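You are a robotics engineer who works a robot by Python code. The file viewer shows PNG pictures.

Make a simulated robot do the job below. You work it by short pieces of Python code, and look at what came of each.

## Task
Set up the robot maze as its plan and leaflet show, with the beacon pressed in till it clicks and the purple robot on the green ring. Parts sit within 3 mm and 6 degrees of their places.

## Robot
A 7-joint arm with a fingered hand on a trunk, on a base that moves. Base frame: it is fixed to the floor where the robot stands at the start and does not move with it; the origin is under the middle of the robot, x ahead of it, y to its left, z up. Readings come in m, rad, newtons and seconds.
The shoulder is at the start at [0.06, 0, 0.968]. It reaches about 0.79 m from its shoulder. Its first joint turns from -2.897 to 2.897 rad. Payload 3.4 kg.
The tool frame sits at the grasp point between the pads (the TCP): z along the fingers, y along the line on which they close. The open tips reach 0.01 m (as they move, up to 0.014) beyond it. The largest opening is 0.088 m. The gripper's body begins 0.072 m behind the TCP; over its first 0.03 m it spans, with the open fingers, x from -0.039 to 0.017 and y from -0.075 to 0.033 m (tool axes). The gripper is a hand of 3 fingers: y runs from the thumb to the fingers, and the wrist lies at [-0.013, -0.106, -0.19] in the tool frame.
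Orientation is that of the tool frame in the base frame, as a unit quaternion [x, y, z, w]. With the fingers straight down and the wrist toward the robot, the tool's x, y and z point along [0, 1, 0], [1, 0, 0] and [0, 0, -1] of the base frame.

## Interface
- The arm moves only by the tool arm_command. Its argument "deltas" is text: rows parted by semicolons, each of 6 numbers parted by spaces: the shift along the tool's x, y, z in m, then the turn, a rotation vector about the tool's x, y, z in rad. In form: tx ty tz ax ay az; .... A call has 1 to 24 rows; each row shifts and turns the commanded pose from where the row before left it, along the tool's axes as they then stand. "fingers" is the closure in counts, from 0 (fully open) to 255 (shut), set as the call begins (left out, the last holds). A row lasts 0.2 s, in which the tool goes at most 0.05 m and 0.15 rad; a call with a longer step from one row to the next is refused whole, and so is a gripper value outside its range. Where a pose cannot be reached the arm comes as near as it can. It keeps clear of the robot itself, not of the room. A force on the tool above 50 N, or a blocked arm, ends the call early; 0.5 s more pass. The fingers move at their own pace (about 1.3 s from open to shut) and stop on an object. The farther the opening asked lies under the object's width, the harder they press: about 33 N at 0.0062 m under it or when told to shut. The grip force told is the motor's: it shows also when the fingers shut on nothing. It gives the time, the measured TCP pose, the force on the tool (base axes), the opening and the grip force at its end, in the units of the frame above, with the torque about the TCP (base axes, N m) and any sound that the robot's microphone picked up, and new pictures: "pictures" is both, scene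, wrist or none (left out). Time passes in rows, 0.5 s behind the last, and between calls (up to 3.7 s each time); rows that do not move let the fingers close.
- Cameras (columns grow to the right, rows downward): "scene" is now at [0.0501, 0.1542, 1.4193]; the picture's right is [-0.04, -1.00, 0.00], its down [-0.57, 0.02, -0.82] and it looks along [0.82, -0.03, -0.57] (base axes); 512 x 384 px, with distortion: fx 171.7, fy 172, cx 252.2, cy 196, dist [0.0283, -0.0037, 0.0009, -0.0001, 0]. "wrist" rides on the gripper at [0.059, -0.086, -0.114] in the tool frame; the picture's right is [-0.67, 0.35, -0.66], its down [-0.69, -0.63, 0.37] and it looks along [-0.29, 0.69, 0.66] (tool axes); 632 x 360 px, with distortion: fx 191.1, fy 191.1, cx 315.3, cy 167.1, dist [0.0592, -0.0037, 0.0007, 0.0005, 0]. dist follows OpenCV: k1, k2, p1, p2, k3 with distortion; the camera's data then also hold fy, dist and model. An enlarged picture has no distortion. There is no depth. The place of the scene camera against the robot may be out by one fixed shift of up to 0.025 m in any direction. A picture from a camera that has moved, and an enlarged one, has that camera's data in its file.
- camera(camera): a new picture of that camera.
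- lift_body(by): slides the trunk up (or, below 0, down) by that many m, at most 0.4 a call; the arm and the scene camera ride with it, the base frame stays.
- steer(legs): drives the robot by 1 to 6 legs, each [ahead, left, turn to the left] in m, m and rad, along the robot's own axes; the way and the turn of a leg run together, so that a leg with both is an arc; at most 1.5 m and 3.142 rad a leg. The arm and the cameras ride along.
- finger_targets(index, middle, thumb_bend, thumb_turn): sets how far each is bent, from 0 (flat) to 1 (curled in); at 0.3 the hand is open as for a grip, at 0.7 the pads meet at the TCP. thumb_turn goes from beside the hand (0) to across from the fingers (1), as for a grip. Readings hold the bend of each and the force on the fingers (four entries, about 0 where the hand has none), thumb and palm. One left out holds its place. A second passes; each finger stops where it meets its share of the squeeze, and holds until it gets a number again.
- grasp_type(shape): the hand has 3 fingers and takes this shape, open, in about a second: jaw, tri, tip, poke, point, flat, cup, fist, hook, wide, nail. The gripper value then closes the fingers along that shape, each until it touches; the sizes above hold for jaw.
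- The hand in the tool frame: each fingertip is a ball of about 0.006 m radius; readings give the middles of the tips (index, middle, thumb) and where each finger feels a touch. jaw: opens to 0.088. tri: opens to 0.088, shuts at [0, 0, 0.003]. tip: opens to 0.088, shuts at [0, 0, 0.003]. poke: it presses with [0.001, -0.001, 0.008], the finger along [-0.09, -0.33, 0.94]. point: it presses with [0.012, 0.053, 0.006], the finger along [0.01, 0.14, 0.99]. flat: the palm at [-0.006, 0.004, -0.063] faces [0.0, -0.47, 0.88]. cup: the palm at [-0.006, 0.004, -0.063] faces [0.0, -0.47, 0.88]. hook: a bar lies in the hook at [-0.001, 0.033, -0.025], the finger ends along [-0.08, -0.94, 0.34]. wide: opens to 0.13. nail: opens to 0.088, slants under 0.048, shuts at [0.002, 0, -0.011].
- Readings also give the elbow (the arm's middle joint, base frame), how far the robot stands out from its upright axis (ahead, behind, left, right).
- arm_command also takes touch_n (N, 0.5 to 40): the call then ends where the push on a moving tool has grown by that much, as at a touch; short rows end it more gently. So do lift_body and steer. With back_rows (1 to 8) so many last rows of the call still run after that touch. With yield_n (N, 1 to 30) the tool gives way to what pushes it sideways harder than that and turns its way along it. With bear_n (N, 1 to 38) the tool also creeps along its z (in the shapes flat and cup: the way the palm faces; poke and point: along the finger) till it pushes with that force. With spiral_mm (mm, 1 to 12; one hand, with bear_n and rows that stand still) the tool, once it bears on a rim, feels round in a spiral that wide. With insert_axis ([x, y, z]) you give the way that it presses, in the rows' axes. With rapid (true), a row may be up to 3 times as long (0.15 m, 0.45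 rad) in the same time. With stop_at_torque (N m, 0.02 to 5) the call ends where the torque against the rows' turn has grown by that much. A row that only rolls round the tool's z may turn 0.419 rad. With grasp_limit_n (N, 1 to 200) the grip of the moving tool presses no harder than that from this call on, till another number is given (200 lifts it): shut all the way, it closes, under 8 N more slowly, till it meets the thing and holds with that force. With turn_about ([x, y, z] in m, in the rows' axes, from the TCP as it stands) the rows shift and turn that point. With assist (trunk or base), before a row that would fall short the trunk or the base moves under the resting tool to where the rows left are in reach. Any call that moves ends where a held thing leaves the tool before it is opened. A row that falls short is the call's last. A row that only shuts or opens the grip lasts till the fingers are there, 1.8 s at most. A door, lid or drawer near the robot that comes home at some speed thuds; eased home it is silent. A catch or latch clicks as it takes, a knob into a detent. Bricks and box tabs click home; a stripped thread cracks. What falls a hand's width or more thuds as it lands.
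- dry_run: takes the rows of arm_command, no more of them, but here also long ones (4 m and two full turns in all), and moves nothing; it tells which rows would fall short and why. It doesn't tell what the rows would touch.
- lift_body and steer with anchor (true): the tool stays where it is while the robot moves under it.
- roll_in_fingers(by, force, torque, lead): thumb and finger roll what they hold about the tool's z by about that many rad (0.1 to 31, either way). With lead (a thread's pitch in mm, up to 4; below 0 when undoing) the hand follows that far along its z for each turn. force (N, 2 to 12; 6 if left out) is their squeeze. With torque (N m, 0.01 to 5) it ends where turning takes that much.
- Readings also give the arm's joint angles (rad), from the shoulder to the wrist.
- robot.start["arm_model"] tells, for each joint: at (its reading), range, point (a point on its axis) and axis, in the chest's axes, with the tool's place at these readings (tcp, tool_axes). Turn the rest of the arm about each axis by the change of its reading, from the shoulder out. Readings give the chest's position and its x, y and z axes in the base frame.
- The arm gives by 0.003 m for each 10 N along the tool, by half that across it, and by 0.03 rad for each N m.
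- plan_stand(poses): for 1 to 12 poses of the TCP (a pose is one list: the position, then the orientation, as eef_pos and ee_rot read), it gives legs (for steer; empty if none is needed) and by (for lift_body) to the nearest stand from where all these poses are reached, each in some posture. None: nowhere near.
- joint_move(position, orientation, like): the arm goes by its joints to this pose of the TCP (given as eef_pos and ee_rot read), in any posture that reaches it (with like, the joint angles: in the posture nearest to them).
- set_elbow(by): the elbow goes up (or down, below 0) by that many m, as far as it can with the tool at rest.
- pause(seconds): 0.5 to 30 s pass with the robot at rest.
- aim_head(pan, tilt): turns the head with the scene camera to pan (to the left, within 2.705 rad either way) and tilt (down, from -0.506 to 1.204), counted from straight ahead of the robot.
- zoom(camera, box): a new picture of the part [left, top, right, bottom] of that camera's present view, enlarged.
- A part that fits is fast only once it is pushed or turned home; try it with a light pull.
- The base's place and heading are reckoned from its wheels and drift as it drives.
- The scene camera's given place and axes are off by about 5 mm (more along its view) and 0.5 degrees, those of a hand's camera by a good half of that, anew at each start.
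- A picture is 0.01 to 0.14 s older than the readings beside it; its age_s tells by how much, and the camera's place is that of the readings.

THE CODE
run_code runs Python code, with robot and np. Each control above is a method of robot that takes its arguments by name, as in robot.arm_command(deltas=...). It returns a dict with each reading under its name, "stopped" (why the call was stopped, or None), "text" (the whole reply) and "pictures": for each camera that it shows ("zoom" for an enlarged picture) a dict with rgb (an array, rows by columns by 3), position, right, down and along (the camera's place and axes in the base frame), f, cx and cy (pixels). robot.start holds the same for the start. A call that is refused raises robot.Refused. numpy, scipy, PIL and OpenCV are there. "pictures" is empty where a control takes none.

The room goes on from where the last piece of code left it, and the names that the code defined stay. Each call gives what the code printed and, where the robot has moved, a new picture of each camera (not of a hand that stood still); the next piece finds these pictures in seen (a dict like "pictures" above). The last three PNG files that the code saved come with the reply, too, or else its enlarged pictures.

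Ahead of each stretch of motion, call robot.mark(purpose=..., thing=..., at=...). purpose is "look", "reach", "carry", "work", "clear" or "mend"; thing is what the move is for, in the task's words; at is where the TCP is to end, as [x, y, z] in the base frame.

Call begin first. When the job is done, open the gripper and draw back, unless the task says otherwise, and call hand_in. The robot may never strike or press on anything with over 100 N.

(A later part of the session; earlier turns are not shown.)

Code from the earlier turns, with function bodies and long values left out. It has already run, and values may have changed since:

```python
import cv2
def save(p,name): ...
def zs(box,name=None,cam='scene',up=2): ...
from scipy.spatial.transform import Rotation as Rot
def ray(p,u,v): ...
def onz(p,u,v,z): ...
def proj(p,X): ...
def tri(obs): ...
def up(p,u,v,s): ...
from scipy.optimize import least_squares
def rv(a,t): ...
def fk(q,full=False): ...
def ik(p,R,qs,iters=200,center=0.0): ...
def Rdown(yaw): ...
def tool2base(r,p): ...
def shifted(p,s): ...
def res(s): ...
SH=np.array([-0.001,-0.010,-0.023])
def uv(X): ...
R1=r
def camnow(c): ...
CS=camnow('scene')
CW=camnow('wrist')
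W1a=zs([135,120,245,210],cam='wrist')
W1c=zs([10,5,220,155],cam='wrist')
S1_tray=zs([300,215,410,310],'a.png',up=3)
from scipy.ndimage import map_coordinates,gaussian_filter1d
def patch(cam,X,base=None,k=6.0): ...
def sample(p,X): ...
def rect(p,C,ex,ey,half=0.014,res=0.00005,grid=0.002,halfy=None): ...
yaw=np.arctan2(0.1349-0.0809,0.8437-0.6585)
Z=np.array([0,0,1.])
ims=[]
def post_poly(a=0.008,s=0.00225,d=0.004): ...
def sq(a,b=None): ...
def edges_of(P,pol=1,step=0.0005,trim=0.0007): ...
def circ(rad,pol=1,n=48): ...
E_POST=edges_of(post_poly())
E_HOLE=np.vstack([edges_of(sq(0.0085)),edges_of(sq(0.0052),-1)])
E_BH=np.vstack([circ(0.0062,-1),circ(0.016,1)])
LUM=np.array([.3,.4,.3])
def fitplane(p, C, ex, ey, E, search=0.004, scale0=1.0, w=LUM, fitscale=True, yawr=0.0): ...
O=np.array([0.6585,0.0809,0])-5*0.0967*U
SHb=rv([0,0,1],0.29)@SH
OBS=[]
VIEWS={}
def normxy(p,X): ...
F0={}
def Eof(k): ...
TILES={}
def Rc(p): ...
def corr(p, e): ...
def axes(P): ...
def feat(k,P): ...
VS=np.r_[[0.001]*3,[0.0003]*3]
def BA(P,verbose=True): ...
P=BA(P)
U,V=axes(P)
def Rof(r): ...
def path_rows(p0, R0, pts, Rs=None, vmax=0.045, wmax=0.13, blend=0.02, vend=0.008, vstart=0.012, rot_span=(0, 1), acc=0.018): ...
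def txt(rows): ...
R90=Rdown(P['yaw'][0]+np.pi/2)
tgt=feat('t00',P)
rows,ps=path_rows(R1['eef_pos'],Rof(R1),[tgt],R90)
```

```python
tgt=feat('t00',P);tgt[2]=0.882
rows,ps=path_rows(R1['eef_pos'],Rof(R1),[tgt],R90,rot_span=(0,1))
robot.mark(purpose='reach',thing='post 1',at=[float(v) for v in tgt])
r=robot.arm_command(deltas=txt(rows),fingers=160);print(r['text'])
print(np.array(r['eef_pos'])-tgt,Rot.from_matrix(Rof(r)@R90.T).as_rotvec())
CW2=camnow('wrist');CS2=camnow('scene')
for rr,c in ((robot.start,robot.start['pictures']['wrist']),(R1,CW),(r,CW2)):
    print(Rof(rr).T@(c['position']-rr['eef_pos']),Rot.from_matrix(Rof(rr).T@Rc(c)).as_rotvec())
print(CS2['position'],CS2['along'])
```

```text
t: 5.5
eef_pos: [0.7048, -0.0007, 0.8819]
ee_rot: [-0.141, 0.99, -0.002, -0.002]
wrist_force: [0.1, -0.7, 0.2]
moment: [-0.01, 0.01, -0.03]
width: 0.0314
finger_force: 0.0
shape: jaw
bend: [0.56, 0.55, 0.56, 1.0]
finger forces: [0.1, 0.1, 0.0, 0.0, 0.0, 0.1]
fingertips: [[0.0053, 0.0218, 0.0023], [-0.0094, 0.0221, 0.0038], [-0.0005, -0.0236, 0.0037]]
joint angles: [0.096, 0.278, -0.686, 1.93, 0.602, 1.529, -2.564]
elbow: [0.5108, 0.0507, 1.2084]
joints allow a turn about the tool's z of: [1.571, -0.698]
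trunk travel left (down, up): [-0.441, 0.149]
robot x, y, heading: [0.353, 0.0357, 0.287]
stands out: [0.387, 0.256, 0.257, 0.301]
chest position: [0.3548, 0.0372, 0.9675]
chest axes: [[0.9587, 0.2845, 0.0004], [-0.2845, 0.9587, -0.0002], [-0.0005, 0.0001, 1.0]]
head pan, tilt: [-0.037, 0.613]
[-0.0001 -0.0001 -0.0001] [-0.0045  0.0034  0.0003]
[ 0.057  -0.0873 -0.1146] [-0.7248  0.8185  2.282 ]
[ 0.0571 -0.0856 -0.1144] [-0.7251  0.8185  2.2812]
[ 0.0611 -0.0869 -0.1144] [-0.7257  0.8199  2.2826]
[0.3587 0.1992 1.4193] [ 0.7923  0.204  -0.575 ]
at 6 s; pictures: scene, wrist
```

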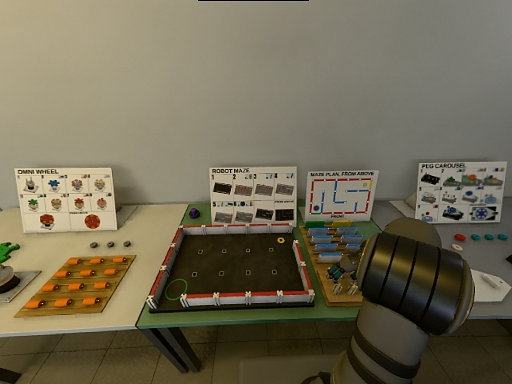

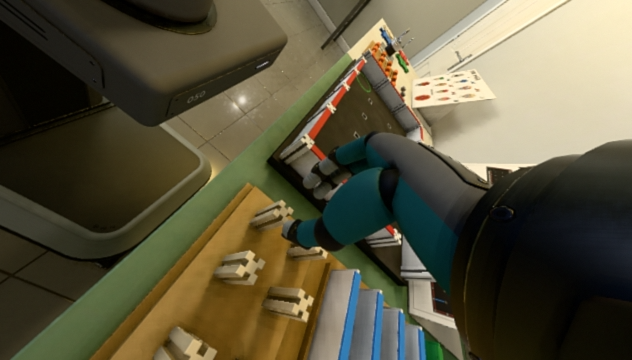

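```python
R2=r
print(robot.start['text'][:1500])
def addview(vn,cam,keys,r=None,search=0.004,show=True,minn=0.55,zoff=0.0):
    base=camnow(cam);VIEWS[vn]={k:v for k,v in base.items() if k!='rgb'};VIEWS[vn]['cam']=cam;VIEWS[vn]['r']=r and {k:r[k] for k in r if k not in('pictures','text')}
    OBS[:]=[o for o in OBS if o[0]!=vn]
    U,V=axes(P);cb=corr(base,P[cam]);Hh,Ww=base['rgb'].shape[:2];ims=[]
    for k in keys:
        X=feat(k,P)+zoff*Z;u,v=proj(cb,X)[0]
        if (X-cb['position'])@cb['along']<0.03 or not(8<u<Ww-8 and 8<v<Hh-8):continue
        t=patch(cam,X,cb);tc=corr(t,P[cam])
        f=fitplane(tc,X,U,V,Eof(k),search=search)
        good=f['n']>minn and abs(f['scale']-1)<0.06 and abs(f['yaw'])<0.06
        if show:print(vn,k,((f['C']-X)@np.array([U,V]).T*1000).round(2),round(f['yaw'],3),round(f['scale'],3),round(f['rms']*1000,3),round(f['n'],2),'' if good else 'REJ')
        if good: OBS.append((vn,k,normxy(tc,f['C'])))
        ims.append(rect(tc,f['C'],U,V,0.014,0.0002,0.008))
    if ims:
        while len(ims)%8:ims.append(ims[0]*0)
        save(np.vstack([np.hstack(ims[i:i+8]) for i in range(0,len(ims),8)]),'m.png')
addview('W2','wrist',['t00','t10','t11','t20','t21','t30','P50','P40','P30','P20','P10','P00','h11','h21','h31','h12','P01','P02','P52','P53'],r,search=0.01)
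z=zs([240,150,370,270],'a.png',cam='wrist',up=2)
```

```text
t: 0.0
eef_pos: [0.3032, -0.2505, 1.0053]
ee_rot: [0.707, 0.707, 0.0, 0.0]
wrist_force: [-0.6, 0.0, 1.0]
moment: [0.02, -0.04, 0.03]
width: 0.0874
finger_force: 0.1
shape: jaw
bend: [0.3, 0.3, 0.3, 0.97]
finger forces: [0.1, 0.0, 0.0, 0.0, 0.1, 0.0]
fingertips: [[0.0054, 0.0494, 0.002], [-0.0085, 0.0503, 0.0027], [-0.0001, -0.0499, 0.0013]]
joint angles: [0.267, -0.253, -0.712, 1.976, 0.431, 1.025, -1.157]
elbow: [0.0164, -0.011, 1.2259]
trunk travel left (down, up): [-0.441, 0.149]
robot x, y, heading: [0.0016, 0.0017, -0.003]
stands out: [0.366, 0.245, 0.237, 0.312]
chest position: [0.0, -0.0005, 0.968]
chest axes: [[1.0, 0.0, 0.0008], [0.0, 1.0, -0.0002], [-0.0008, 0.0002, 1.0]]
head pan, tilt: [-0.037, 0.613]
W2 t00 [-0.39 -1.63] -0.0 1.01 0.022 0.75 
W2 t10 [-0.42 -1.55] -0.001 1.007 0.012 0.83 
W2 t11 [-0.37 -1.58] 0.001 1.011 0.023 0.83 
W2 P50 [-0.38 -1.77] -0.0 1.005 0.024 0.86 
W2 P40 [-0.   -1.94] -0.002 1.003 0.036 0.89 
W2 P30 [ 0.35 -1.94] 0.0 1.001 0.048 0.84 
W2 P20 [ 1.16 -1.97] -0.004 0.998 0.072 0.76 
W2 P10 [ 1.81 -2.11] -0.003 1.005 0.075 0.84 
W2 P00 [ 2.79 -2.2 ] 0.005 0.995 0.085 0.73 
W2 h11 [ 1.78 -2.54] 0.002 0.994 0.059 0.94 
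W2 h21 [ 1.14 -2.37] -0.001 0.997 0.057 0.95 
W2 h31 [ 0.48 -2.26] -0.002 0.995 0.051 0.82 
W2 h12 [ 1.98 -3.05] -0.003 0.99 0.067 0.92 
W2 P01 [ 3.75 -2.84] 0.006 1.0 0.088 0.76 
W2 P02 [ 4.14 -3.54] -0.015 1.01 0.145 0.49 REJ
W2 P52 [-0.  -2.3] -0.0 1.001 0.034 0.93 
W2 P53 [ 4.62 -7.35] -0.101 0.963 0.178 0.16 REJ
at 6 s; pictures: m.png, a.png
```

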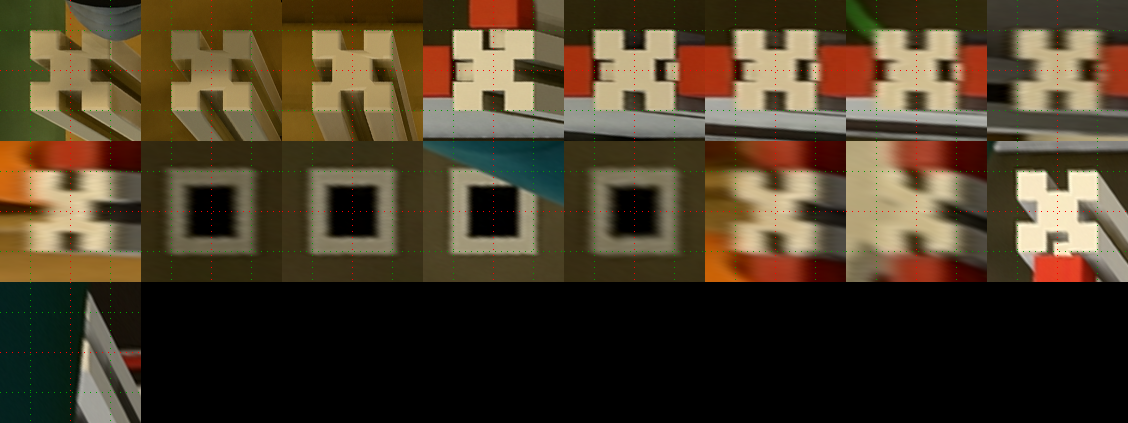

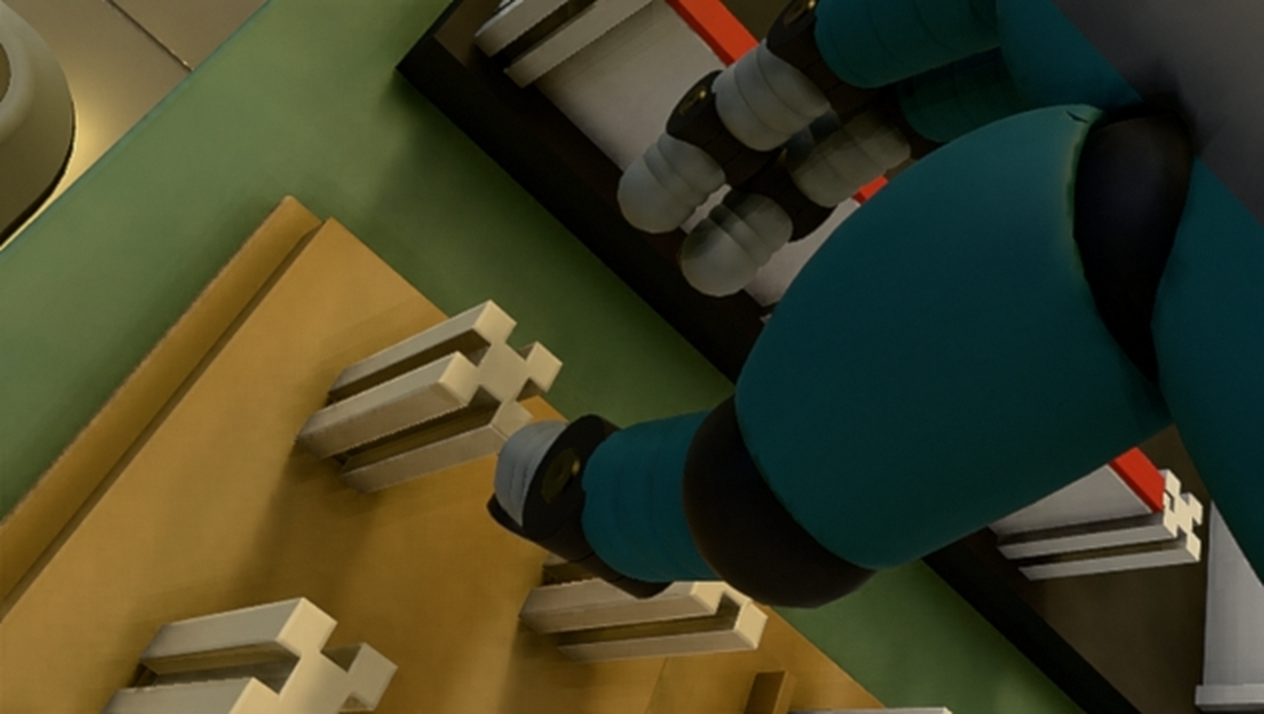

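```python
c=robot.camera(camera='wrist');print(c.keys());print(c['text'])
m=np.array([0.059,-0.086,-0.114])
for rr,c in ((robot.start,robot.start['pictures']['wrist']),(R1,CW),(R2,CW2)):
    print(c['position']-tool2base(rr,m))
print(R1['pictures'].keys(),R1['pictures']['scene']['position'],CS['position'],R1['pictures']['scene']['along'],CS['along'])
for rr in (robot.start,R1,R2):
    p,Rr=fk(rr['joint angles']);Ac=np.array(rr['chest axes']).T
    print(np.array(rr['chest position'])+Ac@p-rr['eef_pos'],Rot.from_matrix(Ac@Rr@Rof(rr).T).as_rotvec())
P=BA(P)
```

```text
dict_keys(['stopped', 'text', 'taken', 'pictures'])
taken
[-0.0013 -0.002   0.0006]
[ 0.0009 -0.0017  0.0004]
[-0.0017 -0.0015  0.0004]
dict_keys(['scene']) [0.3578 0.1989 1.4194] [0.3578 0.1989 1.4194] [ 0.7927  0.2044 -0.5744] [ 0.7927  0.2044 -0.5744]
[ 0.0009 -0.0008  0.0005] [ 0.0001 -0.0007 -0.0008]
[ 0.0012  0.0018 -0.0008] [0.0006 0.0025 0.0016]
[0.0025 0.0003 0.0003] [ 0.0002 -0.0009  0.0005]
O [0.5188 0.5641 0.7966] +- [0.0028 0.0027 0.0032]
yaw [0.2827] +- [0.0044]
pitch [0.1] +- [0.0004]
hp [0.0499] +- [0.0002]
zt [0.8464] +- [0.0031]
scene [-0.0071 -0.0013  0.001   0.0004  0.012  -0.002 ] +- [0.0012 0.0037 0.0027 0.0017 0.0027 0.0026]
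wrist [-0.0006  0.0043 -0.0023  0.0001  0.0007 -0.0005] +- [0.0029 0.0018 0.0029 0.002  0.0012 0.002 ]
S1 33 rms mm 0.059 max 0.19 [-0.1019 -0.0195  0.0149  0.0001  0.0026 -0.0004]
W1 15 rms mm 0.031 max 0.06 [-0.0846 -0.6676 -0.1006 -0.0041  0.0016 -0.0038]
W2 15 rms mm 0.034 max 0.08 [ 0.0625  0.8635  0.0113  0.0055  0.0054 -0.0016]
at 6 s; pictures: none, as the robot has not moved
```

```python
def overlay(p,pts=(),lines=(),circles=(),s=2.0):
    im=cv2.resize(p['rgb'],None,fx=s,fy=s,interpolation=cv2.INTER_CUBIC)
    def px(X):return ((proj(p,X)+.5)*s-.5)*16
    for X in pts:
        a=px(X)[0];cv2.circle(im,tuple(int(v) for v in a),32,(255,0,255),-1,cv2.LINE_AA,4)
    for L in lines:
        cv2.polylines(im,[px(np.array(L)).astype(np.int32)],False,(0,255,0),1,cv2.LINE_AA,4)
    for X,rad in circles:
        d=X-p['position'];D=np.linalg.norm(d);d=d/D;e1=np.cross(d,p['down']);e1/=np.linalg.norm(e1);e2=np.cross(d,e1);a=np.linspace(0,2*np.pi,40)
        cv2.polylines(im,[px(X+rad*(np.cos(a)[:,None]*e1+np.sin(a)[:,None]*e2)).astype(np.int32)],False,(255,0,0),1,cv2.LINE_AA,4)
    return im
t=zs([250,165,355,250],cam='wrist')
tc=corr(t,P['wrist'])
tp=[tool2base(R2,x) for x in R2['fingertips']]
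a=overlay(tc,tp,circles=[(x,0.006) for x in tp])
tc2=dict(tc);tc2['position']=tc['position']+tool2base(R2,m)-CW2['position']
b=overlay(tc2,tp,circles=[(x,0.006) for x in tp])
save(np.hstack([a[:,250:1000],b[:,250:1000]]),'a.png')
```

```text
at 6 s; pictures: a.png
```

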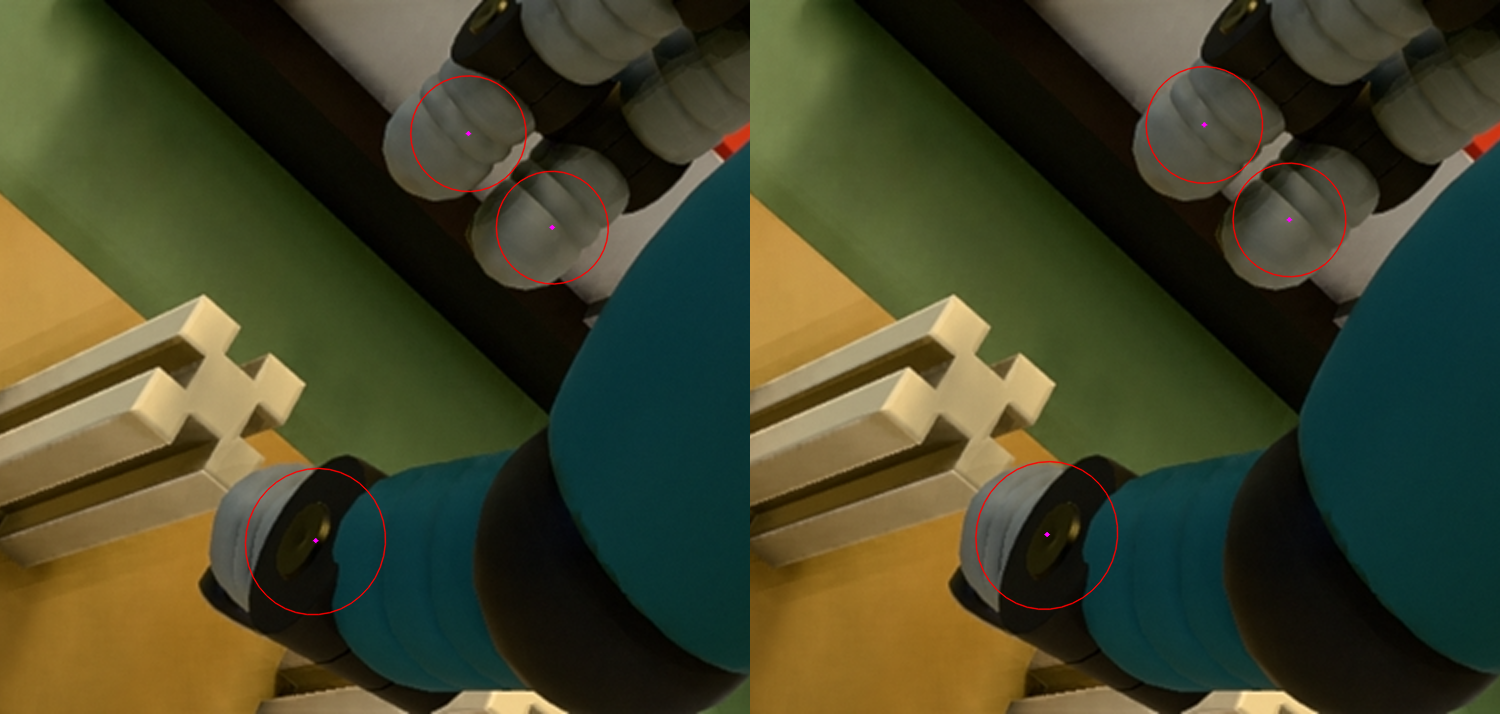

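```python
tipobs=[(442,143),(526,233),(281,536)]
def res(d):
    q=dict(tc2);q['position']=tc2['position']+Rof(R2)@d
    e=((proj(q,np.array(tp))+.5)*2-.5-[250,0])-np.array(tipobs)
    return np.r_[e.ravel()/3,d/0.003]
s=least_squares(res,np.zeros(3));print(s.x,s.fun)
# true camera pose in the tool frame
Mp=Rof(R2).T@(tc2['position']-R2['eef_pos'])+s.x
MRn=Rot.from_matrix([Rof(rr).T@Rc(c) for rr,c in ((robot.start,robot.start['pictures']['wrist']),(R1,CW),(R2,CW2))]).mean().as_matrix()
print(Mp)
cw=corr(CW2,P['wrist']+P['vW2'])
Rt=Rc(CW2)@MRn.T
tcp_vis=cw['position']-Rt@Mp
print('tcp in map',tcp_vis,'reading',R2['eef_pos'],'post',feat('t00',P), 'post in tool',Rt.T@(feat('t00',P)-tcp_vis))
cw1=corr(CW,P['wrist']+P['vW1']);print(cw1['position']-Rc(CW)@MRn.T@Mp-R1['eef_pos'],tcp_vis-R2['eef_pos'])
```

```text
[ 0.0015 -0.0013 -0.0046] [-0.6346 -1.1523 -0.8664 -0.4502  1.2711  1.2649  0.5063 -0.4396 -1.5318]
[ 0.0601 -0.0881 -0.1188]
tcp in map [ 0.7042 -0.0004  0.8778] reading [0.7048, -0.0007, 0.8819] post [ 0.7039 -0.0016  0.8464] post in tool [ 0.0004 -0.0009  0.0314]
[ 0.0026 -0.0028 -0.0042] [-0.0006  0.0003 -0.0041]
at 6 s; pictures: none, as the robot has not moved
```

```python
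def res(d):
    q=dict(tc2);q['position']=tc2['position']+Rof(R2)@d
    e=((proj(q,np.array(tp))+.5)*2-.5-[250,0])-np.array(tipobs)
    return np.r_[e.ravel()/6,d/0.002]
s=least_squares(res,np.zeros(3));print(s.x)
Mp=Rof(R2).T@(tc2['position']-R2['eef_pos'])+s.x;print(Mp)
VS=np.r_[[0.001]*3,[0.001]*3]
def toolpose(vn):
    p=VIEWS[vn];c=corr(p,P['wrist']+P['v'+vn]);Rt=Rc(corr(p,P['v'+vn]))@MRn.T
    return c['position']-Rt@Mp,Rt
pt,Rt=toolpose('W2');print('post in tool',Rt.T@(feat('t00',P)-pt))
U,V=axes(P);R90=Rdown(P['yaw'][0]+np.pi/2)
GP=np.array([-0.002,-0.0008,-0.012])  # post top in the tool frame at the grip
tgt=feat('t00',P)-R90@GP
mid=tgt+[0,0,0.025]
rows,ps=path_rows(pt,Rt,[mid,tgt],R90,blend=0.005,vend=0.005,vstart=0.01,acc=0.006,rot_span=(0,0.6));print(len(rows),ps)
robot.mark(purpose='reach',thing='post 1',at=[float(v) for v in tgt])
r=robot.arm_command(deltas=txt(rows),fingers=175);print(r['text'])
R3=r
addview('W3','wrist',['t00','t10','t11','t20','P50','P40','P30','P20','P10','P00','P52'],r,search=0.005)
z=zs([250,165,355,250],'a.png',cam='wrist',up=2)
```

```text
[ 0.0005  0.0001 -0.0025]
[ 0.0591 -0.0867 -0.1167]
post in tool [-0.0005  0.0004  0.0335]
5 [[ 0.7029 -0.0018  0.8723]
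 [ 0.7019 -0.0014  0.8599]
 [ 0.7018 -0.0014  0.8468]
 [ 0.7018 -0.0014  0.8383]
 [ 0.7018 -0.0014  0.8344]]
t: 6.9
eef_pos: [0.7039, 0.0008, 0.8366]
ee_rot: [-0.141, 0.99, 0.0, 0.002]
wrist_force: [-0.6, -0.3, -1.2]
moment: [0.03, 0.01, -0.01]
width: 0.029
finger_force: 0.1
shape: jaw
bend: [0.58, 0.58, 0.56, 1.0]
finger forces: [0.0, 0.0, 0.0, 0.1, 0.1, 0.0]
fingertips: [[0.0051, 0.0189, 0.0025], [-0.0095, 0.0199, 0.0032], [-0.0005, -0.0213, 0.002]]
joint angles: [0.131, 0.368, -0.654, 1.99, 0.661, 1.428, -2.663]
elbow: [0.5329, 0.0507, 1.2008]
joints allow a turn about the tool's z of: [1.396, -1.92]
trunk travel left (down, up): [-0.441, 0.149]
robot x, y, heading: [0.353, 0.0357, 0.287]
stands out: [0.384, 0.256, 0.257, 0.299]
chest position: [0.3548, 0.0372, 0.9675]
chest axes: [[0.9587, 0.2845, 0.0003], [-0.2845, 0.9587, -0.0002], [-0.0004, 0.0001, 1.0]]
head pan, tilt: [-0.037, 0.613]
W3 t00 [0.58 1.47] -0.0 1.014 0.043 0.72 
W3 t10 [0.78 1.46] -0.001 1.01 0.025 0.88 
W3 t11 [0.64 1.68] -0.0 1.007 0.018 0.86 
W3 P50 [0.15 1.36] -0.0 1.007 0.025 0.87 
W3 P40 [-0.52  1.29] 0.0 1.004 0.043 0.89 
W3 P30 [-1.06  1.23] 0.0 1.006 0.055 0.84 
W3 P20 [-1.51  1.16] 0.002 1.007 0.063 0.77 
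W3 P10 [-2.03  1.12] -0.002 1.006 0.083 0.74 
W3 P00 [-2.82  1.02] 0.009 1.014 0.075 0.76 
W3 P52 [2.2  1.06] 0.028 1.005 0.333 0.26 REJ
at 7 s; pictures: scene, wrist, m.png, a.png
```

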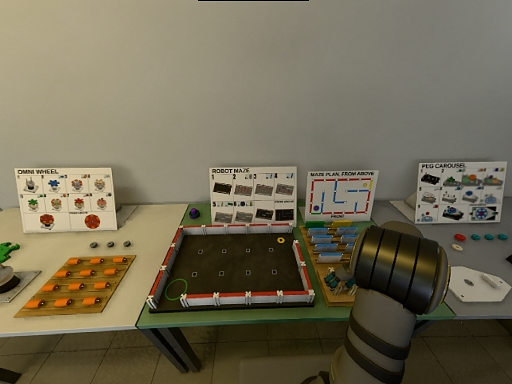

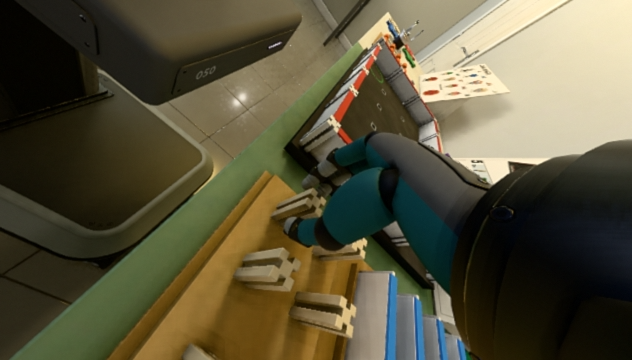

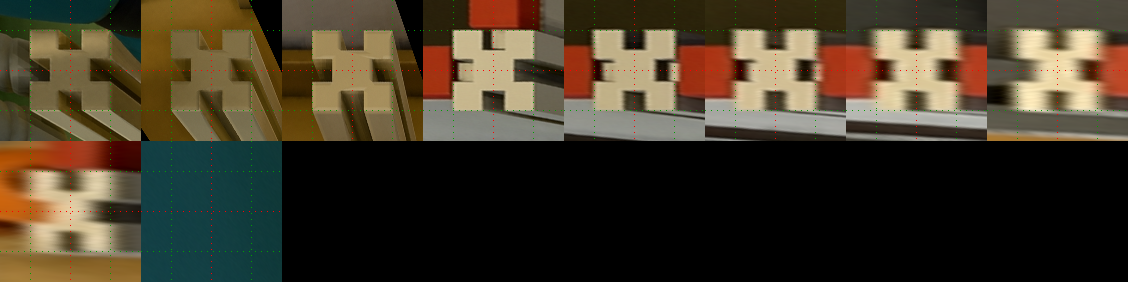

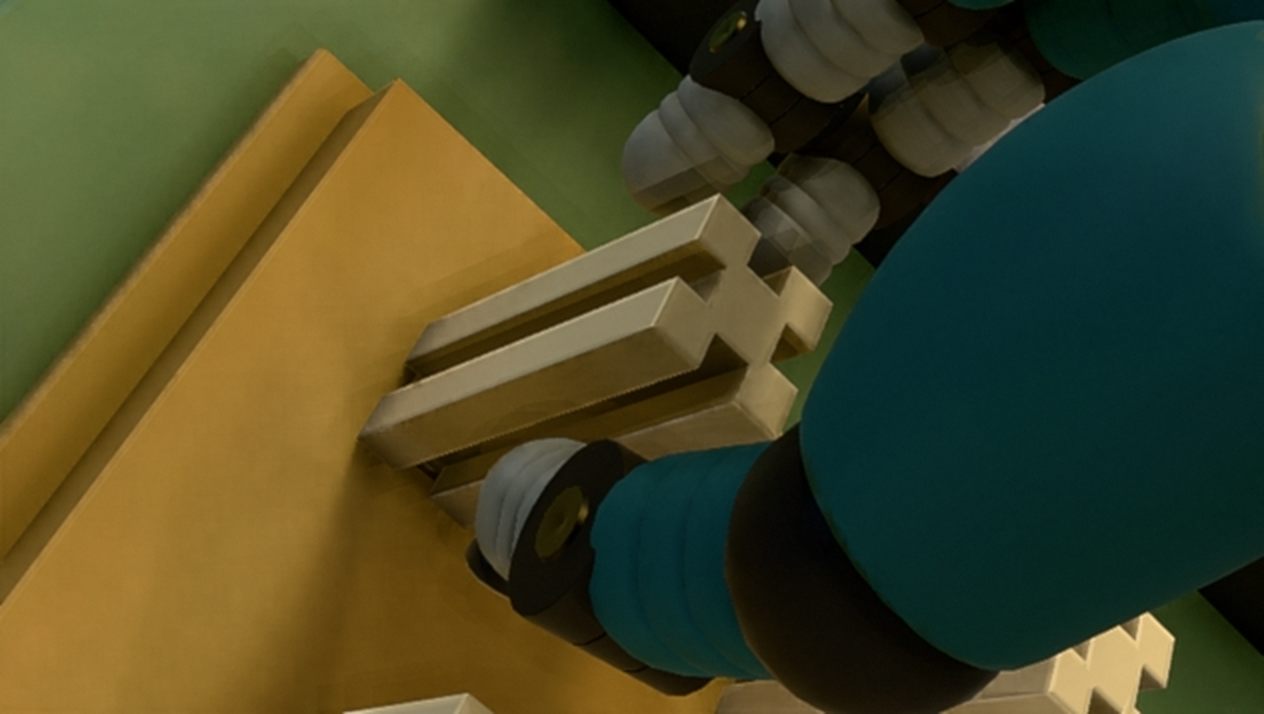

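```python
VIEWS['W1']['r']=R1;VIEWS['W2']['r']=R2
VS=np.r_[[0.003]*3,[0.001]*3]
P=BA(P)
def report(vns):
    for vn in vns:
        pt,Rt=toolpose(vn);rr=VIEWS[vn]['r']
        print(vn,'vis-read',((pt-rr['eef_pos'])*1000).round(2),(Rot.from_matrix(Rt@Rof(rr).T).as_rotvec()*1000).round(1),'given-read',((VIEWS[vn]['position']-tool2base(rr,m))*1000).round(2),'tilt vis',(Rot.from_matrix(Rt@R90.T).as_rotvec()*1000).round(1))
report(['W1','W2','W3'])
pt,Rt=toolpose('W3');print('post in tool',Rt.T@(feat('t00',P)-pt))
```

```text
O [0.5194 0.5635 0.7971] +- [0.0032 0.0053 0.0036]
yaw [0.2829] +- [0.0046]
pitch [0.0998] +- [0.0008]
hp [0.0498] +- [0.0004]
zt [0.8468] +- [0.0034]
scene [-0.0063 -0.0013  0.0008  0.0008  0.0119 -0.001 ] +- [0.0029 0.0043 0.0037 0.0032 0.0032 0.0041]
wrist [-0.0006  0.0038 -0.0019  0.0003  0.0002 -0.0001] +- [0.0032 0.0023 0.0032 0.0021 0.0014 0.0021]
S1 33 rms mm 0.06 max 0.18 [-0.8341 -0.1756  0.1151  0.0021  0.0285 -0.0026]
W1 15 rms mm 0.027 max 0.07 [ 0.0321 -0.4941 -0.3752 -0.0183  0.0222  0.0083]
W2 15 rms mm 0.034 max 0.09 [ 0.1321  1.627  -0.6119  0.338   0.6631 -0.2375]
W3 9 rms mm 0.025 max 0.05 [-0.3623  0.1881  0.3101 -0.2797 -0.6636  0.2173]
W1 vis-read [ 1.52 -1.93 -2.2 ] [-0.6  0.6  1.1] given-read [ 0.89 -1.74  0.36] tilt vis [    1.6    -1.8 -1565.8]
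W2 vis-read [-0.65 -0.87 -1.71] [ 2.  -0.6 -0.9] given-read [-1.74 -1.46  0.44] tilt vis [-2.5  2.8 -0.7]
W3 vis-read [-1.39 -0.92 -1.39] [-0.2  2.2 -2.3] given-read [-0.9  -1.78  1.29] tilt vis [ 0.3 -1.7 -2.1]
post in tool [-0.0014 -0.0017 -0.0116]
at 7 s; pictures: none, as the robot has not moved
```

```python
r=robot.arm_command(deltas='0 0 0 0 0 0',fingers=255);print(r['text'])
R4=r
addview('W4','wrist',['t10','t11','t20','P50','P40','P30','P20','P10','P00'],r,search=0.005,show=False)
P=BA(P,verbose=2);report(['W3','W4'])
t=zs([250,165,355,250],'a.png',cam='wrist',up=2)
tc=corr(t,P['wrist']+P['vW4']);f=fitplane(tc,feat('t00',P),U,V,E_POST,0.003);print(f,f['C']-feat('t00',P))
```

```text
t: 8.3
eef_pos: [0.7039, 0.001, 0.8367]
ee_rot: [-0.141, 0.99, 0.0, 0.002]
wrist_force: [-1.4, 0.3, 0.6]
mean force: [-0.14, 0.07, 0.27]
moment: [0.0, 0.02, 0.0]
width: 0.0109
finger_force: 29.5
shape: jaw
bend: [0.68, 0.68, 0.64, 1.0]
finger forces: [17.3, 7.6, 0.0, 0.0, 24.2, 0.0]
fingertips: [[0.0039, 0.0091, 0.0029], [-0.0089, 0.009, 0.0019], [0.0002, -0.0108, 0.0013]]
touch: [[0.0036, 0.0058, 0.0027], [-0.0083, 0.0066, 0.0015], [-0.0002, -0.0102, 0.0002]]
joint angles: [0.129, 0.367, -0.654, 1.991, 0.661, 1.428, -2.663]
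elbow: [0.5329, 0.0507, 1.2008]
joints allow a turn about the tool's z of: [1.396, -1.92]
trunk travel left (down, up): [-0.441, 0.149]
robot x, y, heading: [0.353, 0.0357, 0.287]
stands out: [0.384, 0.256, 0.257, 0.298]
chest position: [0.3548, 0.0372, 0.9674]
chest axes: [[0.9587, 0.2845, 0.0004], [-0.2845, 0.9587, -0.0003], [-0.0004, 0.0002, 1.0]]
head pan, tilt: [-0.037, 0.613]
O [0.5195 0.5635 0.7972] +- [0.0031 0.0047 0.0034]
yaw [0.283] +- [0.0045]
pitch [0.0998] +- [0.0007]
hp [0.0498] +- [0.0004]
zt [0.8468] +- [0.0033]
scene [-0.0063 -0.0013  0.0008  0.0009  0.0118 -0.0009] +- [0.0029 0.0043 0.0036 0.0029 0.0032 0.0039]
wrist [-0.0006  0.0038 -0.0019  0.0004  0.0001 -0.    ] +- [0.0031 0.0022 0.0032 0.0021 0.0014 0.0021]
W3 9 rms mm 0.023 max 0.05 [-0.2526  0.1195  0.2873 -0.1866 -0.4425  0.1696]
W4 8 rms mm 0.023 max 0.04 [-0.3672  0.2674  0.0076 -0.1798 -0.3986  0.094 ]
W3 vis-read [-1.24 -0.84 -1.37] [-0.2  2.3 -2.1] given-read [-0.9  -1.78  1.29] tilt vis [ 0.3 -1.6 -1.9]
W4 vis-read [-1.24 -0.8  -1.4 ] [-0.2  1.4 -1.8] given-read [-1.   -1.68  1.19] tilt vis [ 0.4 -2.6 -1.6]
{'C': array([ 0.7058, -0.0022,  0.8468]), 'yaw': np.float64(0.004878832456123001), 'scale': np.float64(1.0130570309943627), 'rms': np.float64(0.00018815604289448644), 'n': np.float64(0.36486486486486486), 'bias': np.float64(8.94467706434395e-06)} [ 0.0013 -0.001   0.    ]
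at 8 s; pictures: scene, wrist, m.png, a.png
```

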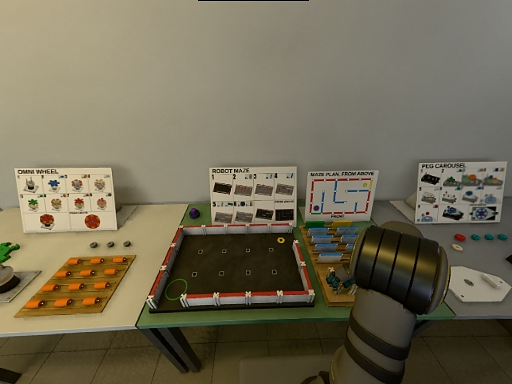

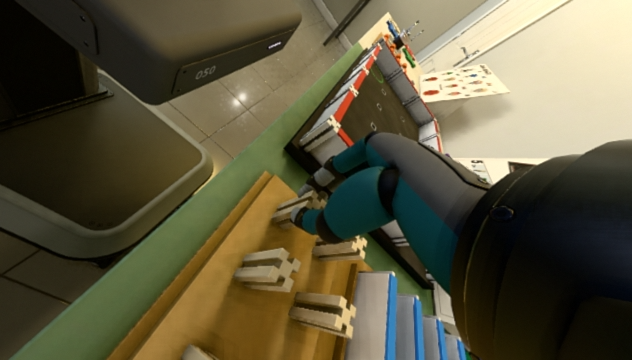

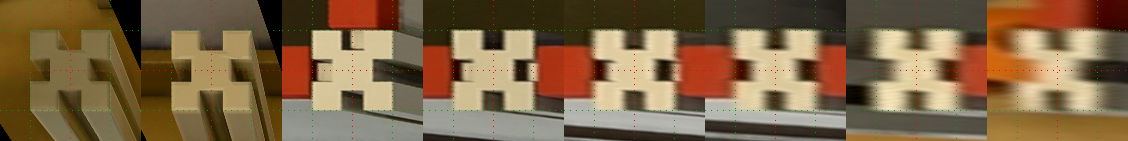

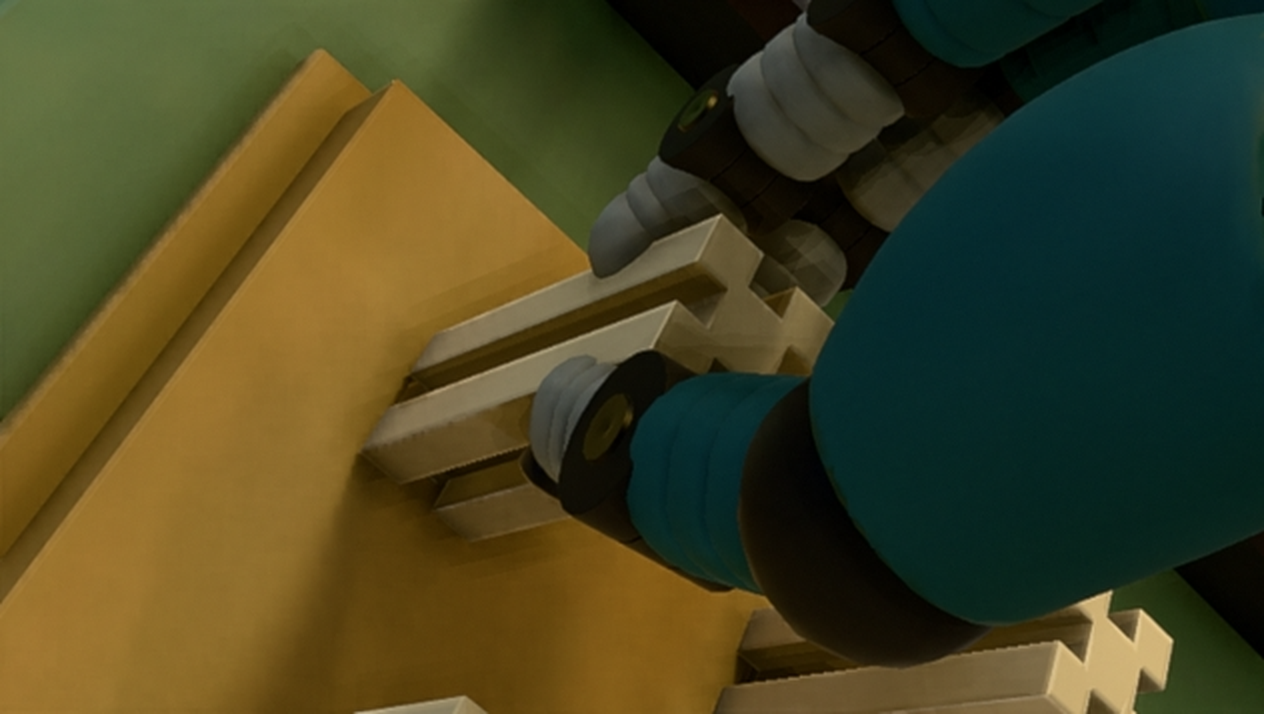

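```python
U,V=axes(P);R90=Rdown(P['yaw'][0]+np.pi/2)
pt,Rt=toolpose('W4')
ptop=Rt.T@(feat('t00',P)+[0.0013,-0.001,0]-pt);print(ptop)
tgt=feat('h12',P)+Z*(0.05+0.024)-R90@ptop
zc=0.922
rows,ps=path_rows(pt,Rt,[np.r_[pt[:2],zc],np.r_[tgt[:2],zc],tgt],R90,blend=[0.025,0.04],vstart=0.008,acc=0.012,vend=0.008,rot_span=(0.2,0.8));print(len(rows));print(((ps-P['O'])@np.array([U,V,Z]).T).round(3))
d=robot.dry_run(deltas=txt(rows))['text'];print(d)
if d.startswith('every row'):
    robot.mark(purpose='carry',thing='post 1',at=[float(v) for v in tgt])
    r=robot.arm_command(deltas=txt(rows));print(r['text']);R5=r
    ALLP=[k for k in F0 if k[0]=='P']
    addview('W5','wrist',ALLP+['h12','h11','h21','h22','h31','h32'],r,search=0.005)
    t=zs([250,165,355,250],'a.png',cam='wrist',up=2)
```

```text
[-0.0023 -0.0032 -0.0115]
18
[[0.592 0.019 0.046]
 [0.592 0.019 0.066]
 [0.592 0.019 0.097]
 [0.568 0.027 0.125]
 [0.526 0.042 0.125]
 [0.484 0.058 0.125]
 [0.442 0.073 0.125]
 [0.4   0.088 0.125]
 [0.358 0.103 0.125]
 [0.317 0.118 0.125]
 [0.275 0.133 0.125]
 [0.233 0.148 0.125]
 [0.191 0.163 0.125]
 [0.149 0.178 0.125]
 [0.109 0.193 0.118]
 [0.097 0.197 0.09 ]
 [0.097 0.197 0.07 ]
 [0.097 0.197 0.062]]
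every row is in reach
fingertips at the last pose, as now bent (base frame): [[0.729, 0.534, 0.859], [0.741, 0.538, 0.86], [0.738, 0.516, 0.861]]
t: 13.0
eef_pos: [0.7347, 0.5287, 0.8627]
ee_rot: [-0.141, 0.99, 0.001, 0.001]
wrist_force: [-0.3, 0.4, -0.2]
moment: [-0.02, 0.02, -0.02]
width: 0.0073
finger_force: 33.3
shape: jaw
bend: [0.69, 0.69, 0.64, 1.0]
finger forces: [21.8, 8.1, 0.1, 0.0, 30.0, 0.1]
fingertips: [[0.0053, 0.008, 0.0031], [-0.0078, 0.0073, 0.0026], [0.0026, -0.0111, 0.0022]]
touch: [[0.0049, 0.0049, 0.0029], [-0.008, 0.0057, 0.0016], [0.0019, -0.0108, 0.0014]]
joint angles: [-0.599, 0.853, -0.169, 1.035, 0.805, 1.054, -1.396]
elbow: [0.5545, 0.2188, 1.1159]
joints allow a turn about the tool's z of: [2.269, -0.349]
trunk travel left (down, up): [-0.441, 0.149]
robot x, y, heading: [0.353, 0.0357, 0.287]
stands out: [0.561, 0.256, 0.405, 0.241]
chest position: [0.3539, 0.0378, 0.9688]
chest axes: [[0.9587, 0.2845, 0.0], [-0.2845, 0.9587, -0.0011], [-0.0003, 0.001, 1.0]]
head pan, tilt: [-0.037, 0.613]
W5 P01 [-1.74  2.05] 0.002 1.003 0.019 0.67 
W5 P02 [-1.52  2.28] 0.0 1.001 0.032 0.72 
W5 P03 [-1.5   3.65] -0.052 1.02 0.334 0.29 REJ
W5 P13 [-1.32  2.72] 0.001 1.004 0.018 0.94 
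W5 h12 [-1.23  2.25] 0.001 1.005 0.011 0.79 
W5 h11 [-1.3   1.95] -0.001 1.006 0.007 1.0
at 13 s; pictures: scene, wrist, m.png, a.png
```

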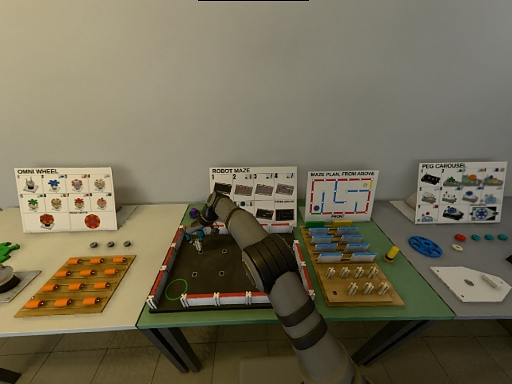

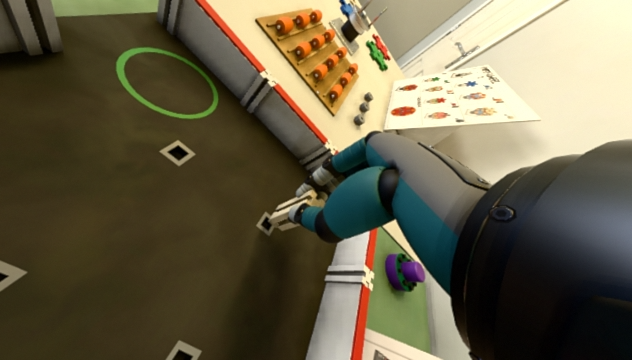

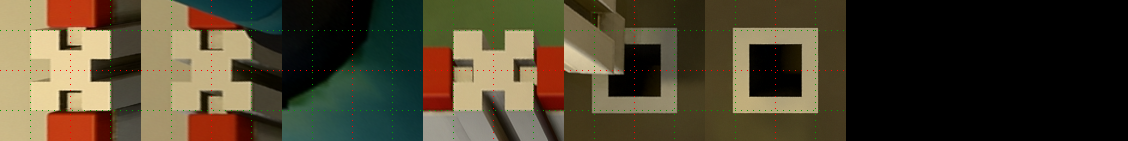

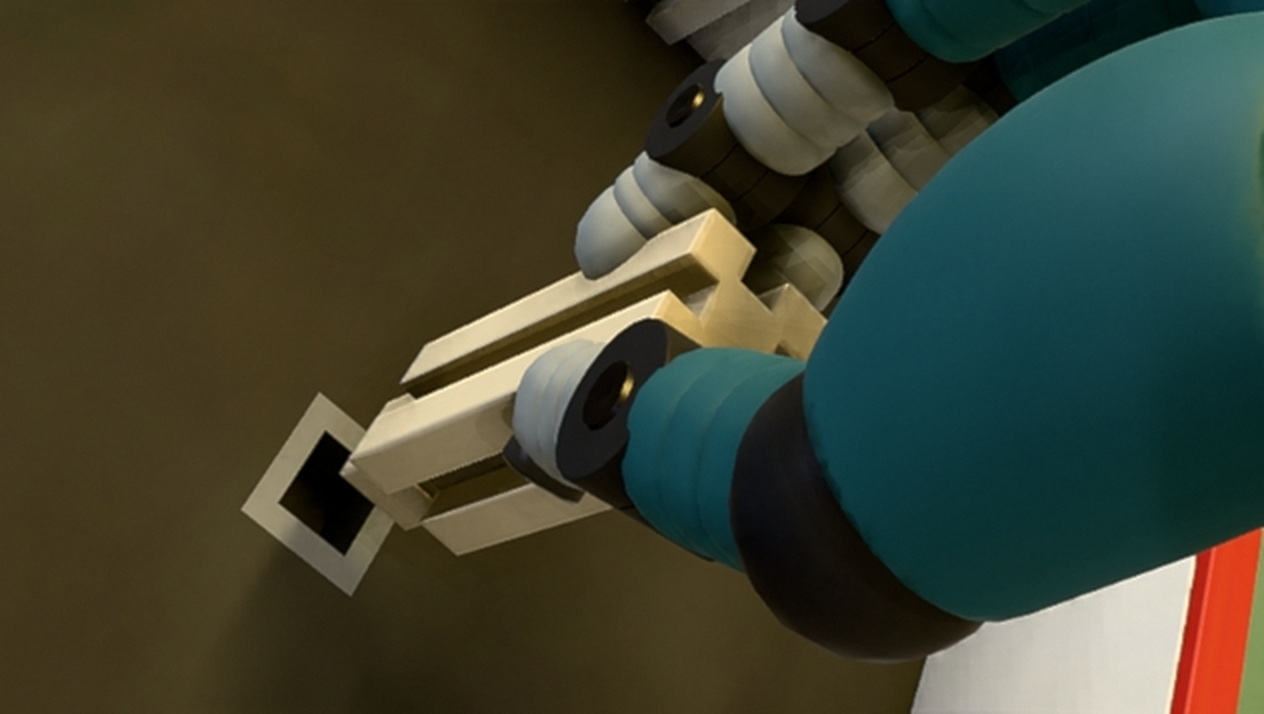

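```python
P=BA(P,verbose=2);report(['W1','W2','W3','W5']);U,V=axes(P)
def boxes_post(pl=0.011,pw=0.0047):
    B=[]
    for sx in (-1,1):
        for sy in (-1,1):
            B.append((np.array([sx*0.005125,sy*0.005125,0.025]),np.array([0.002875,0.002875,0.025])))
    B.append((np.array([0,0,0.025]),np.array([0.004,0.004,0.025])))
    B.append((np.array([0,0,-pl/2]),np.array([pw,pw,pl/2])))
    return B
def prism_edges(poly,z0,z1,vert=None):
    Ed=[]
    for i in range(len(poly)):
        a,b=poly[i],poly[(i+1)%len(poly)]
        Ed+=[(np.r_[a,z0],np.r_[b,z0]),(np.r_[a,z1],np.r_[b,z1])]
        if vert is None or vert(a):Ed.append((np.r_[a,z0],np.r_[a,z1]))
    return Ed
def model(Ed,B,step=0.0008,trim=0.0006):
    X=[];T=[];I=[]
    for i,(a,b) in enumerate(Ed):
        L=np.linalg.norm(b-a);t=(b-a)/L
        for s in np.linspace(trim,L-trim,max(2,int((L-2*trim)/step)+1)):X.append(a+t*s);T.append(t);I.append(i)
    return dict(X=np.array(X),T=np.array(T),I=np.array(I),B=B,Ed=Ed)
M_POST=model(prism_edges(post_poly(),0,0.05,lambda a:np.abs(a).max()>0.007),boxes_post())
def visible(M,R,t,cpos):
    c=R.T@(cpos-t);X=M['X'];D=c-X;D/=np.linalg.norm(D,axis=1)[:,None];vis=np.ones(len(X),bool);S=X+D*0.0002
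    for bc,bh in M['B']:
        t1=(bc-bh+0.00005-S)/D;t2=(bc+bh-0.00005-S)/D
        tn=np.minimum(t1,t2).max(1);tf=np.maximum(t1,t2).min(1);vis&=~((tf>np.maximum(tn,0)))
    return vis
def fit3d(tiles,M,R,t,maskf=None,sched=(14,10,6,4,3,3),prior=(0.1,0.003),R0=None,t0=None):
    R0=R if R0 is None else R0;t0=t if t0 is None else t0
    ims=[np.log(cv2.GaussianBlur(p['rgb'].astype(np.float32),(0,0),0.7)+30) for p in tiles]
    for w in sched:
        data=[]
        for p,im in zip(tiles,ims):
            vis=visible(M,R,t,p['position']);Xw=M['X']@R.T+t;a=proj(p,Xw);b=proj(p,Xw+M['T']@R.T*0.0005);tn=b-a;ln=np.linalg.norm(tn,axis=1);tn/=ln[:,None];n=np.stack([-tn[:,1],tn[:,0]],1)
            Hh,Ww=im.shape[:2];vis&=(a[:,0]>w+2)&(a[:,0]<Ww-w-3)&(a[:,1]>w+2)&(a[:,1]<Hh-w-3)
            if maskf is not None:vis&=~maskf(p,Xw)
            idx=np.where(vis)[0]
            if not len(idx):continue
            ts=np.arange(-w-1,w+1.01,0.25);g=0
            for o in (-1.5,0,1.5):
                Q=a[idx,None,:]+ts[None,:,None]*n[idx,None,:]+o*tn[idx,None,:]
                g=g+cv2.remap(im,Q[...,0].astype(np.float32),Q[...,1].astype(np.float32),cv2.INTER_LINEAR)/3
            g=np.linalg.norm(gaussian_filter1d(g,2,axis=1,order=1),axis=2)*4
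            pk=(g[:,1:-1]>g[:,:-2])&(g[:,1:-1]>=g[:,2:])&(g[:,1:-1]>0.035)
            sc=np.where(pk,np.minimum(g[:,1:-1],0.2)*np.exp(-(ts[1:-1]/(0.6*w))**2/2),0);k=sc.argmax(1)+1;ok=sc.max(1)>0;ar=np.arange(len(k))
            y0,y1,y2=g[ar,k-1],g[ar,k],g[ar,k+1];off=ts[k]+0.25*0.5*(y0-y2)/(y0-2*y1+y2-1e-9)
            data.append((p,idx[ok],(a[idx]+off[:,None]*n[idx])[ok],n[idx][ok],np.minimum(y1[ok],0.15)/0.15,len(idx)))
        def res(x):
            R2=Rot.from_rotvec(x[:3]).as_matrix()@R;t2=t+x[3:]
            return np.concatenate([((proj(p,M['X'][i]@R2.T+t2)-q)*n).sum(1)*np.sqrt(ww) for p,i,q,n,ww,_ in data]+[Rot.from_matrix(R2@R0.T).as_rotvec()/prior[0],(t2-t0)/prior[1]])
        s=least_squares(res,np.zeros(6),x_scale=[.01]*3+[.001]*3,loss='cauchy',f_scale=max(0.5,w/5))
        R=Rot.from_rotvec(s.x[:3]).as_matrix()@R;t=t+s.x[3:]
    e=s.fun[:-6];return R,t,dict(med=np.median(np.abs(e)).round(2),inl=((np.abs(e)<0.8).sum()/sum(d[5] for d in data)).round(2),n=len(e))
def draw(p,M,R,t,maskf=None,s=2.0,extra=()):
    im=overlay(p,lines=extra,s=s);Xw=M['X']@R.T+t;vis=visible(M,R,t,p['position'])
    if maskf is not None:vis&=~maskf(p,Xw)
    for a in (proj(p,Xw[vis])+.5)*s-.5:cv2.circle(im,(int(a[0]*16),int(a[1]*16)),18,(255,0,255),-1,cv2.LINE_AA,4)
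    return im
T5=t;tc=corr(T5,P['wrist']+P['vW5'])
# thumb outline, kept in the camera's normalised coordinates
def tonorm(p,pts,s=2):return (((np.array(pts,float)+.5)/s-.5)-[p['cx'],p['cy']])/p['f']
THUMB=tonorm(T5,[(495,445),(508,380),(545,335),(600,330),(650,312),(685,340),(740,340),(800,360),(825,290),(1000,110),(1500,0),(1500,900),(700,900),(690,570),(560,515)])
from matplotlib.path import Path as MPath
def thumbmask(p,X):return MPath(THUMB).contains_points((proj(p,X)-[p['cx'],p['cy']])/p['f'])
pt,Rt=toolpose('W5')
# part frame: x=U, y=V, z up, origin at the foot
clicks=[((-.008,-.008,.05),(714,208)),((.008,-.008,.05),(668,290)),((.008,-.008,0),(348,459)),((.008,.008,0),(458,555)),((-.008,.00225,.05),(788,283)),((-.00225,-.008,0),(400,384)),((.008,.00225,0),(421,523))]
RP=np.array([U,V,Z]).T
t_=pt+Rt@ptop-0.05*Z
s=least_squares(lambda x:(((proj(tc,np.array([c[0] for c in clicks])@(Rot.from_rotvec(x[:3]).as_matrix()@RP).T+x[3:])+.5)*2-.5)-np.array([c[1] for c in clicks])).ravel(),np.r_[0,0,0,t_]);print(s.fun)
Rp,tp_,info=fit3d([tc],M_POST,Rot.from_rotvec(s.x[:3]).as_matrix()@RP,s.x[3:],thumbmask,sched=(5,4,3,3))
print(info,'rot deg (U,V,Z)',np.degrees(Rot.from_matrix(RP.T@Rp).as_rotvec()),'foot rel hole',RP.T@(tp_-feat('h12',P)),'top in tool',Rt.T@(tp_+Rp[:,2]*.05-pt))
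ex=[np.c_[np.vstack([sq(.0047),sq(.0047)[:1]]),[-z]*5]@Rp.T+tp_ for z in (0.008,0.012)]
save(draw(tc,M_POST,Rp,tp_,thumbmask,3,ex)[200:1000,300:1400],'a.png')
```

```text
O [0.5205 0.5658 0.7966] +- [0.0014 0.0015 0.003 ]
yaw [0.2807] +- [0.0021]
pitch [0.1001] +- [0.0002]
hp [0.05] +- [0.0001]
zt [0.8465] +- [0.003]
scene [-0.0063  0.0003  0.0019 -0.0007  0.0106 -0.0016] +- [0.0029 0.0032 0.003  0.0015 0.0028 0.0023]
wrist [-0.0017  0.0047 -0.0006  0.0003  0.0001 -0.0001] +- [0.0019 0.0016 0.0019 0.002  0.0013 0.0021]
W4 8 rms mm 0.022 max 0.04 [-0.7247  0.206   0.109  -0.1356 -0.3454  0.1509]
W5 5 rms mm 0.024 max 0.05 [ 0.9505  0.5144 -0.0446 -0.5491  0.0746  0.2405]
W1 vis-read [ 1.52 -1.8  -1.77] [-0.4  0.9  0.9] given-read [ 0.89 -1.74  0.36] tilt vis [    1.5    -1.5 -1566.3]
W2 vis-read [-0.45 -0.92 -1.62] [ 1.8 -0.6 -1.1] given-read [-1.74 -1.46  0.44] tilt vis [-2.7  2.8 -1.1]
W3 vis-read [-1.19 -0.96 -1.45] [-0.5  2.2 -2.4] given-read [-0.9  -1.78  1.29] tilt vis [ 0.1 -1.7 -2.5]
W5 vis-read [ 1.54 -0.74 -2.55] [-2.4  0.8 -1.1] given-read [ 1.64 -0.99  0.78] tilt vis [-0.2 -0.9 -1.1]
Traceback (most recent call last):
  File "code25", line 66, in <module>
    from matplotlib.path import Path as MPath
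ModuleNotFoundError: No module named 'matplotlib'
at 13 s; pictures: none, as the robot has not moved
```

```python
def inpoly(poly,xy):
    c=(poly*1000).astype(np.float32);return np.array([cv2.pointPolygonTest(c,(float(a*1000),float(b*1000)),False)>0 for a,b in xy])
def thumbmask(p,X):return inpoly(THUMB,(proj(p,X)-[p['cx'],p['cy']])/p['f'])
pt,Rt=toolpose('W5')
clicks=[((-.008,-.008,.05),(714,208)),((.008,-.008,.05),(668,290)),((.008,-.008,0),(348,459)),((.008,.008,0),(458,555)),((-.008,.00225,.05),(788,283)),((-.00225,-.008,0),(400,384)),((.008,.00225,0),(421,523))]
RP=np.array([U,V,Z]).T
t_=pt+Rt@ptop-0.05*Z
s=least_squares(lambda x:(((proj(tc,np.array([c[0] for c in clicks])@(Rot.from_rotvec(x[:3]).as_matrix()@RP).T+x[3:])+.5)*2-.5)-np.array([c[1] for c in clicks])).ravel(),np.r_[0,0,0,t_]);print(s.fun)
Rp,tp_,info=fit3d([tc],M_POST,Rot.from_rotvec(s.x[:3]).as_matrix()@RP,s.x[3:],thumbmask,sched=(5,4,3,3))
print(info,'rot deg (U,V,Z)',np.degrees(Rot.from_matrix(RP.T@Rp).as_rotvec()),'foot rel hole',RP.T@(tp_-feat('h12',P)),'top in tool',Rt.T@(tp_+Rp[:,2]*.05-pt))
ex=[np.c_[np.vstack([sq(.0047),sq(.0047)[:1]]),[-z]*5]@Rp.T+tp_ for z in (0.008,0.012)]
save(draw(tc,M_POST,Rp,tp_,thumbmask,3,ex)[200:1000,300:1400],'a.png')
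```

```text
[ 8.3541 -5.3102 -2.891   8.5409  8.3397 -3.7382 -7.695   0.5625 -4.2694 -7.3     2.3032 10.2346 -4.1008 -3.0956]
{'med': np.float64(0.32), 'inl': np.float64(0.91), 'n': 383} rot deg (U,V,Z) [ 1.0617 -0.2583 -1.8157] foot rel hole [ 0.001  -0.0017  0.0267] top in tool [-0.0009 -0.0047 -0.0132]
at 13 s; pictures: a.png
```

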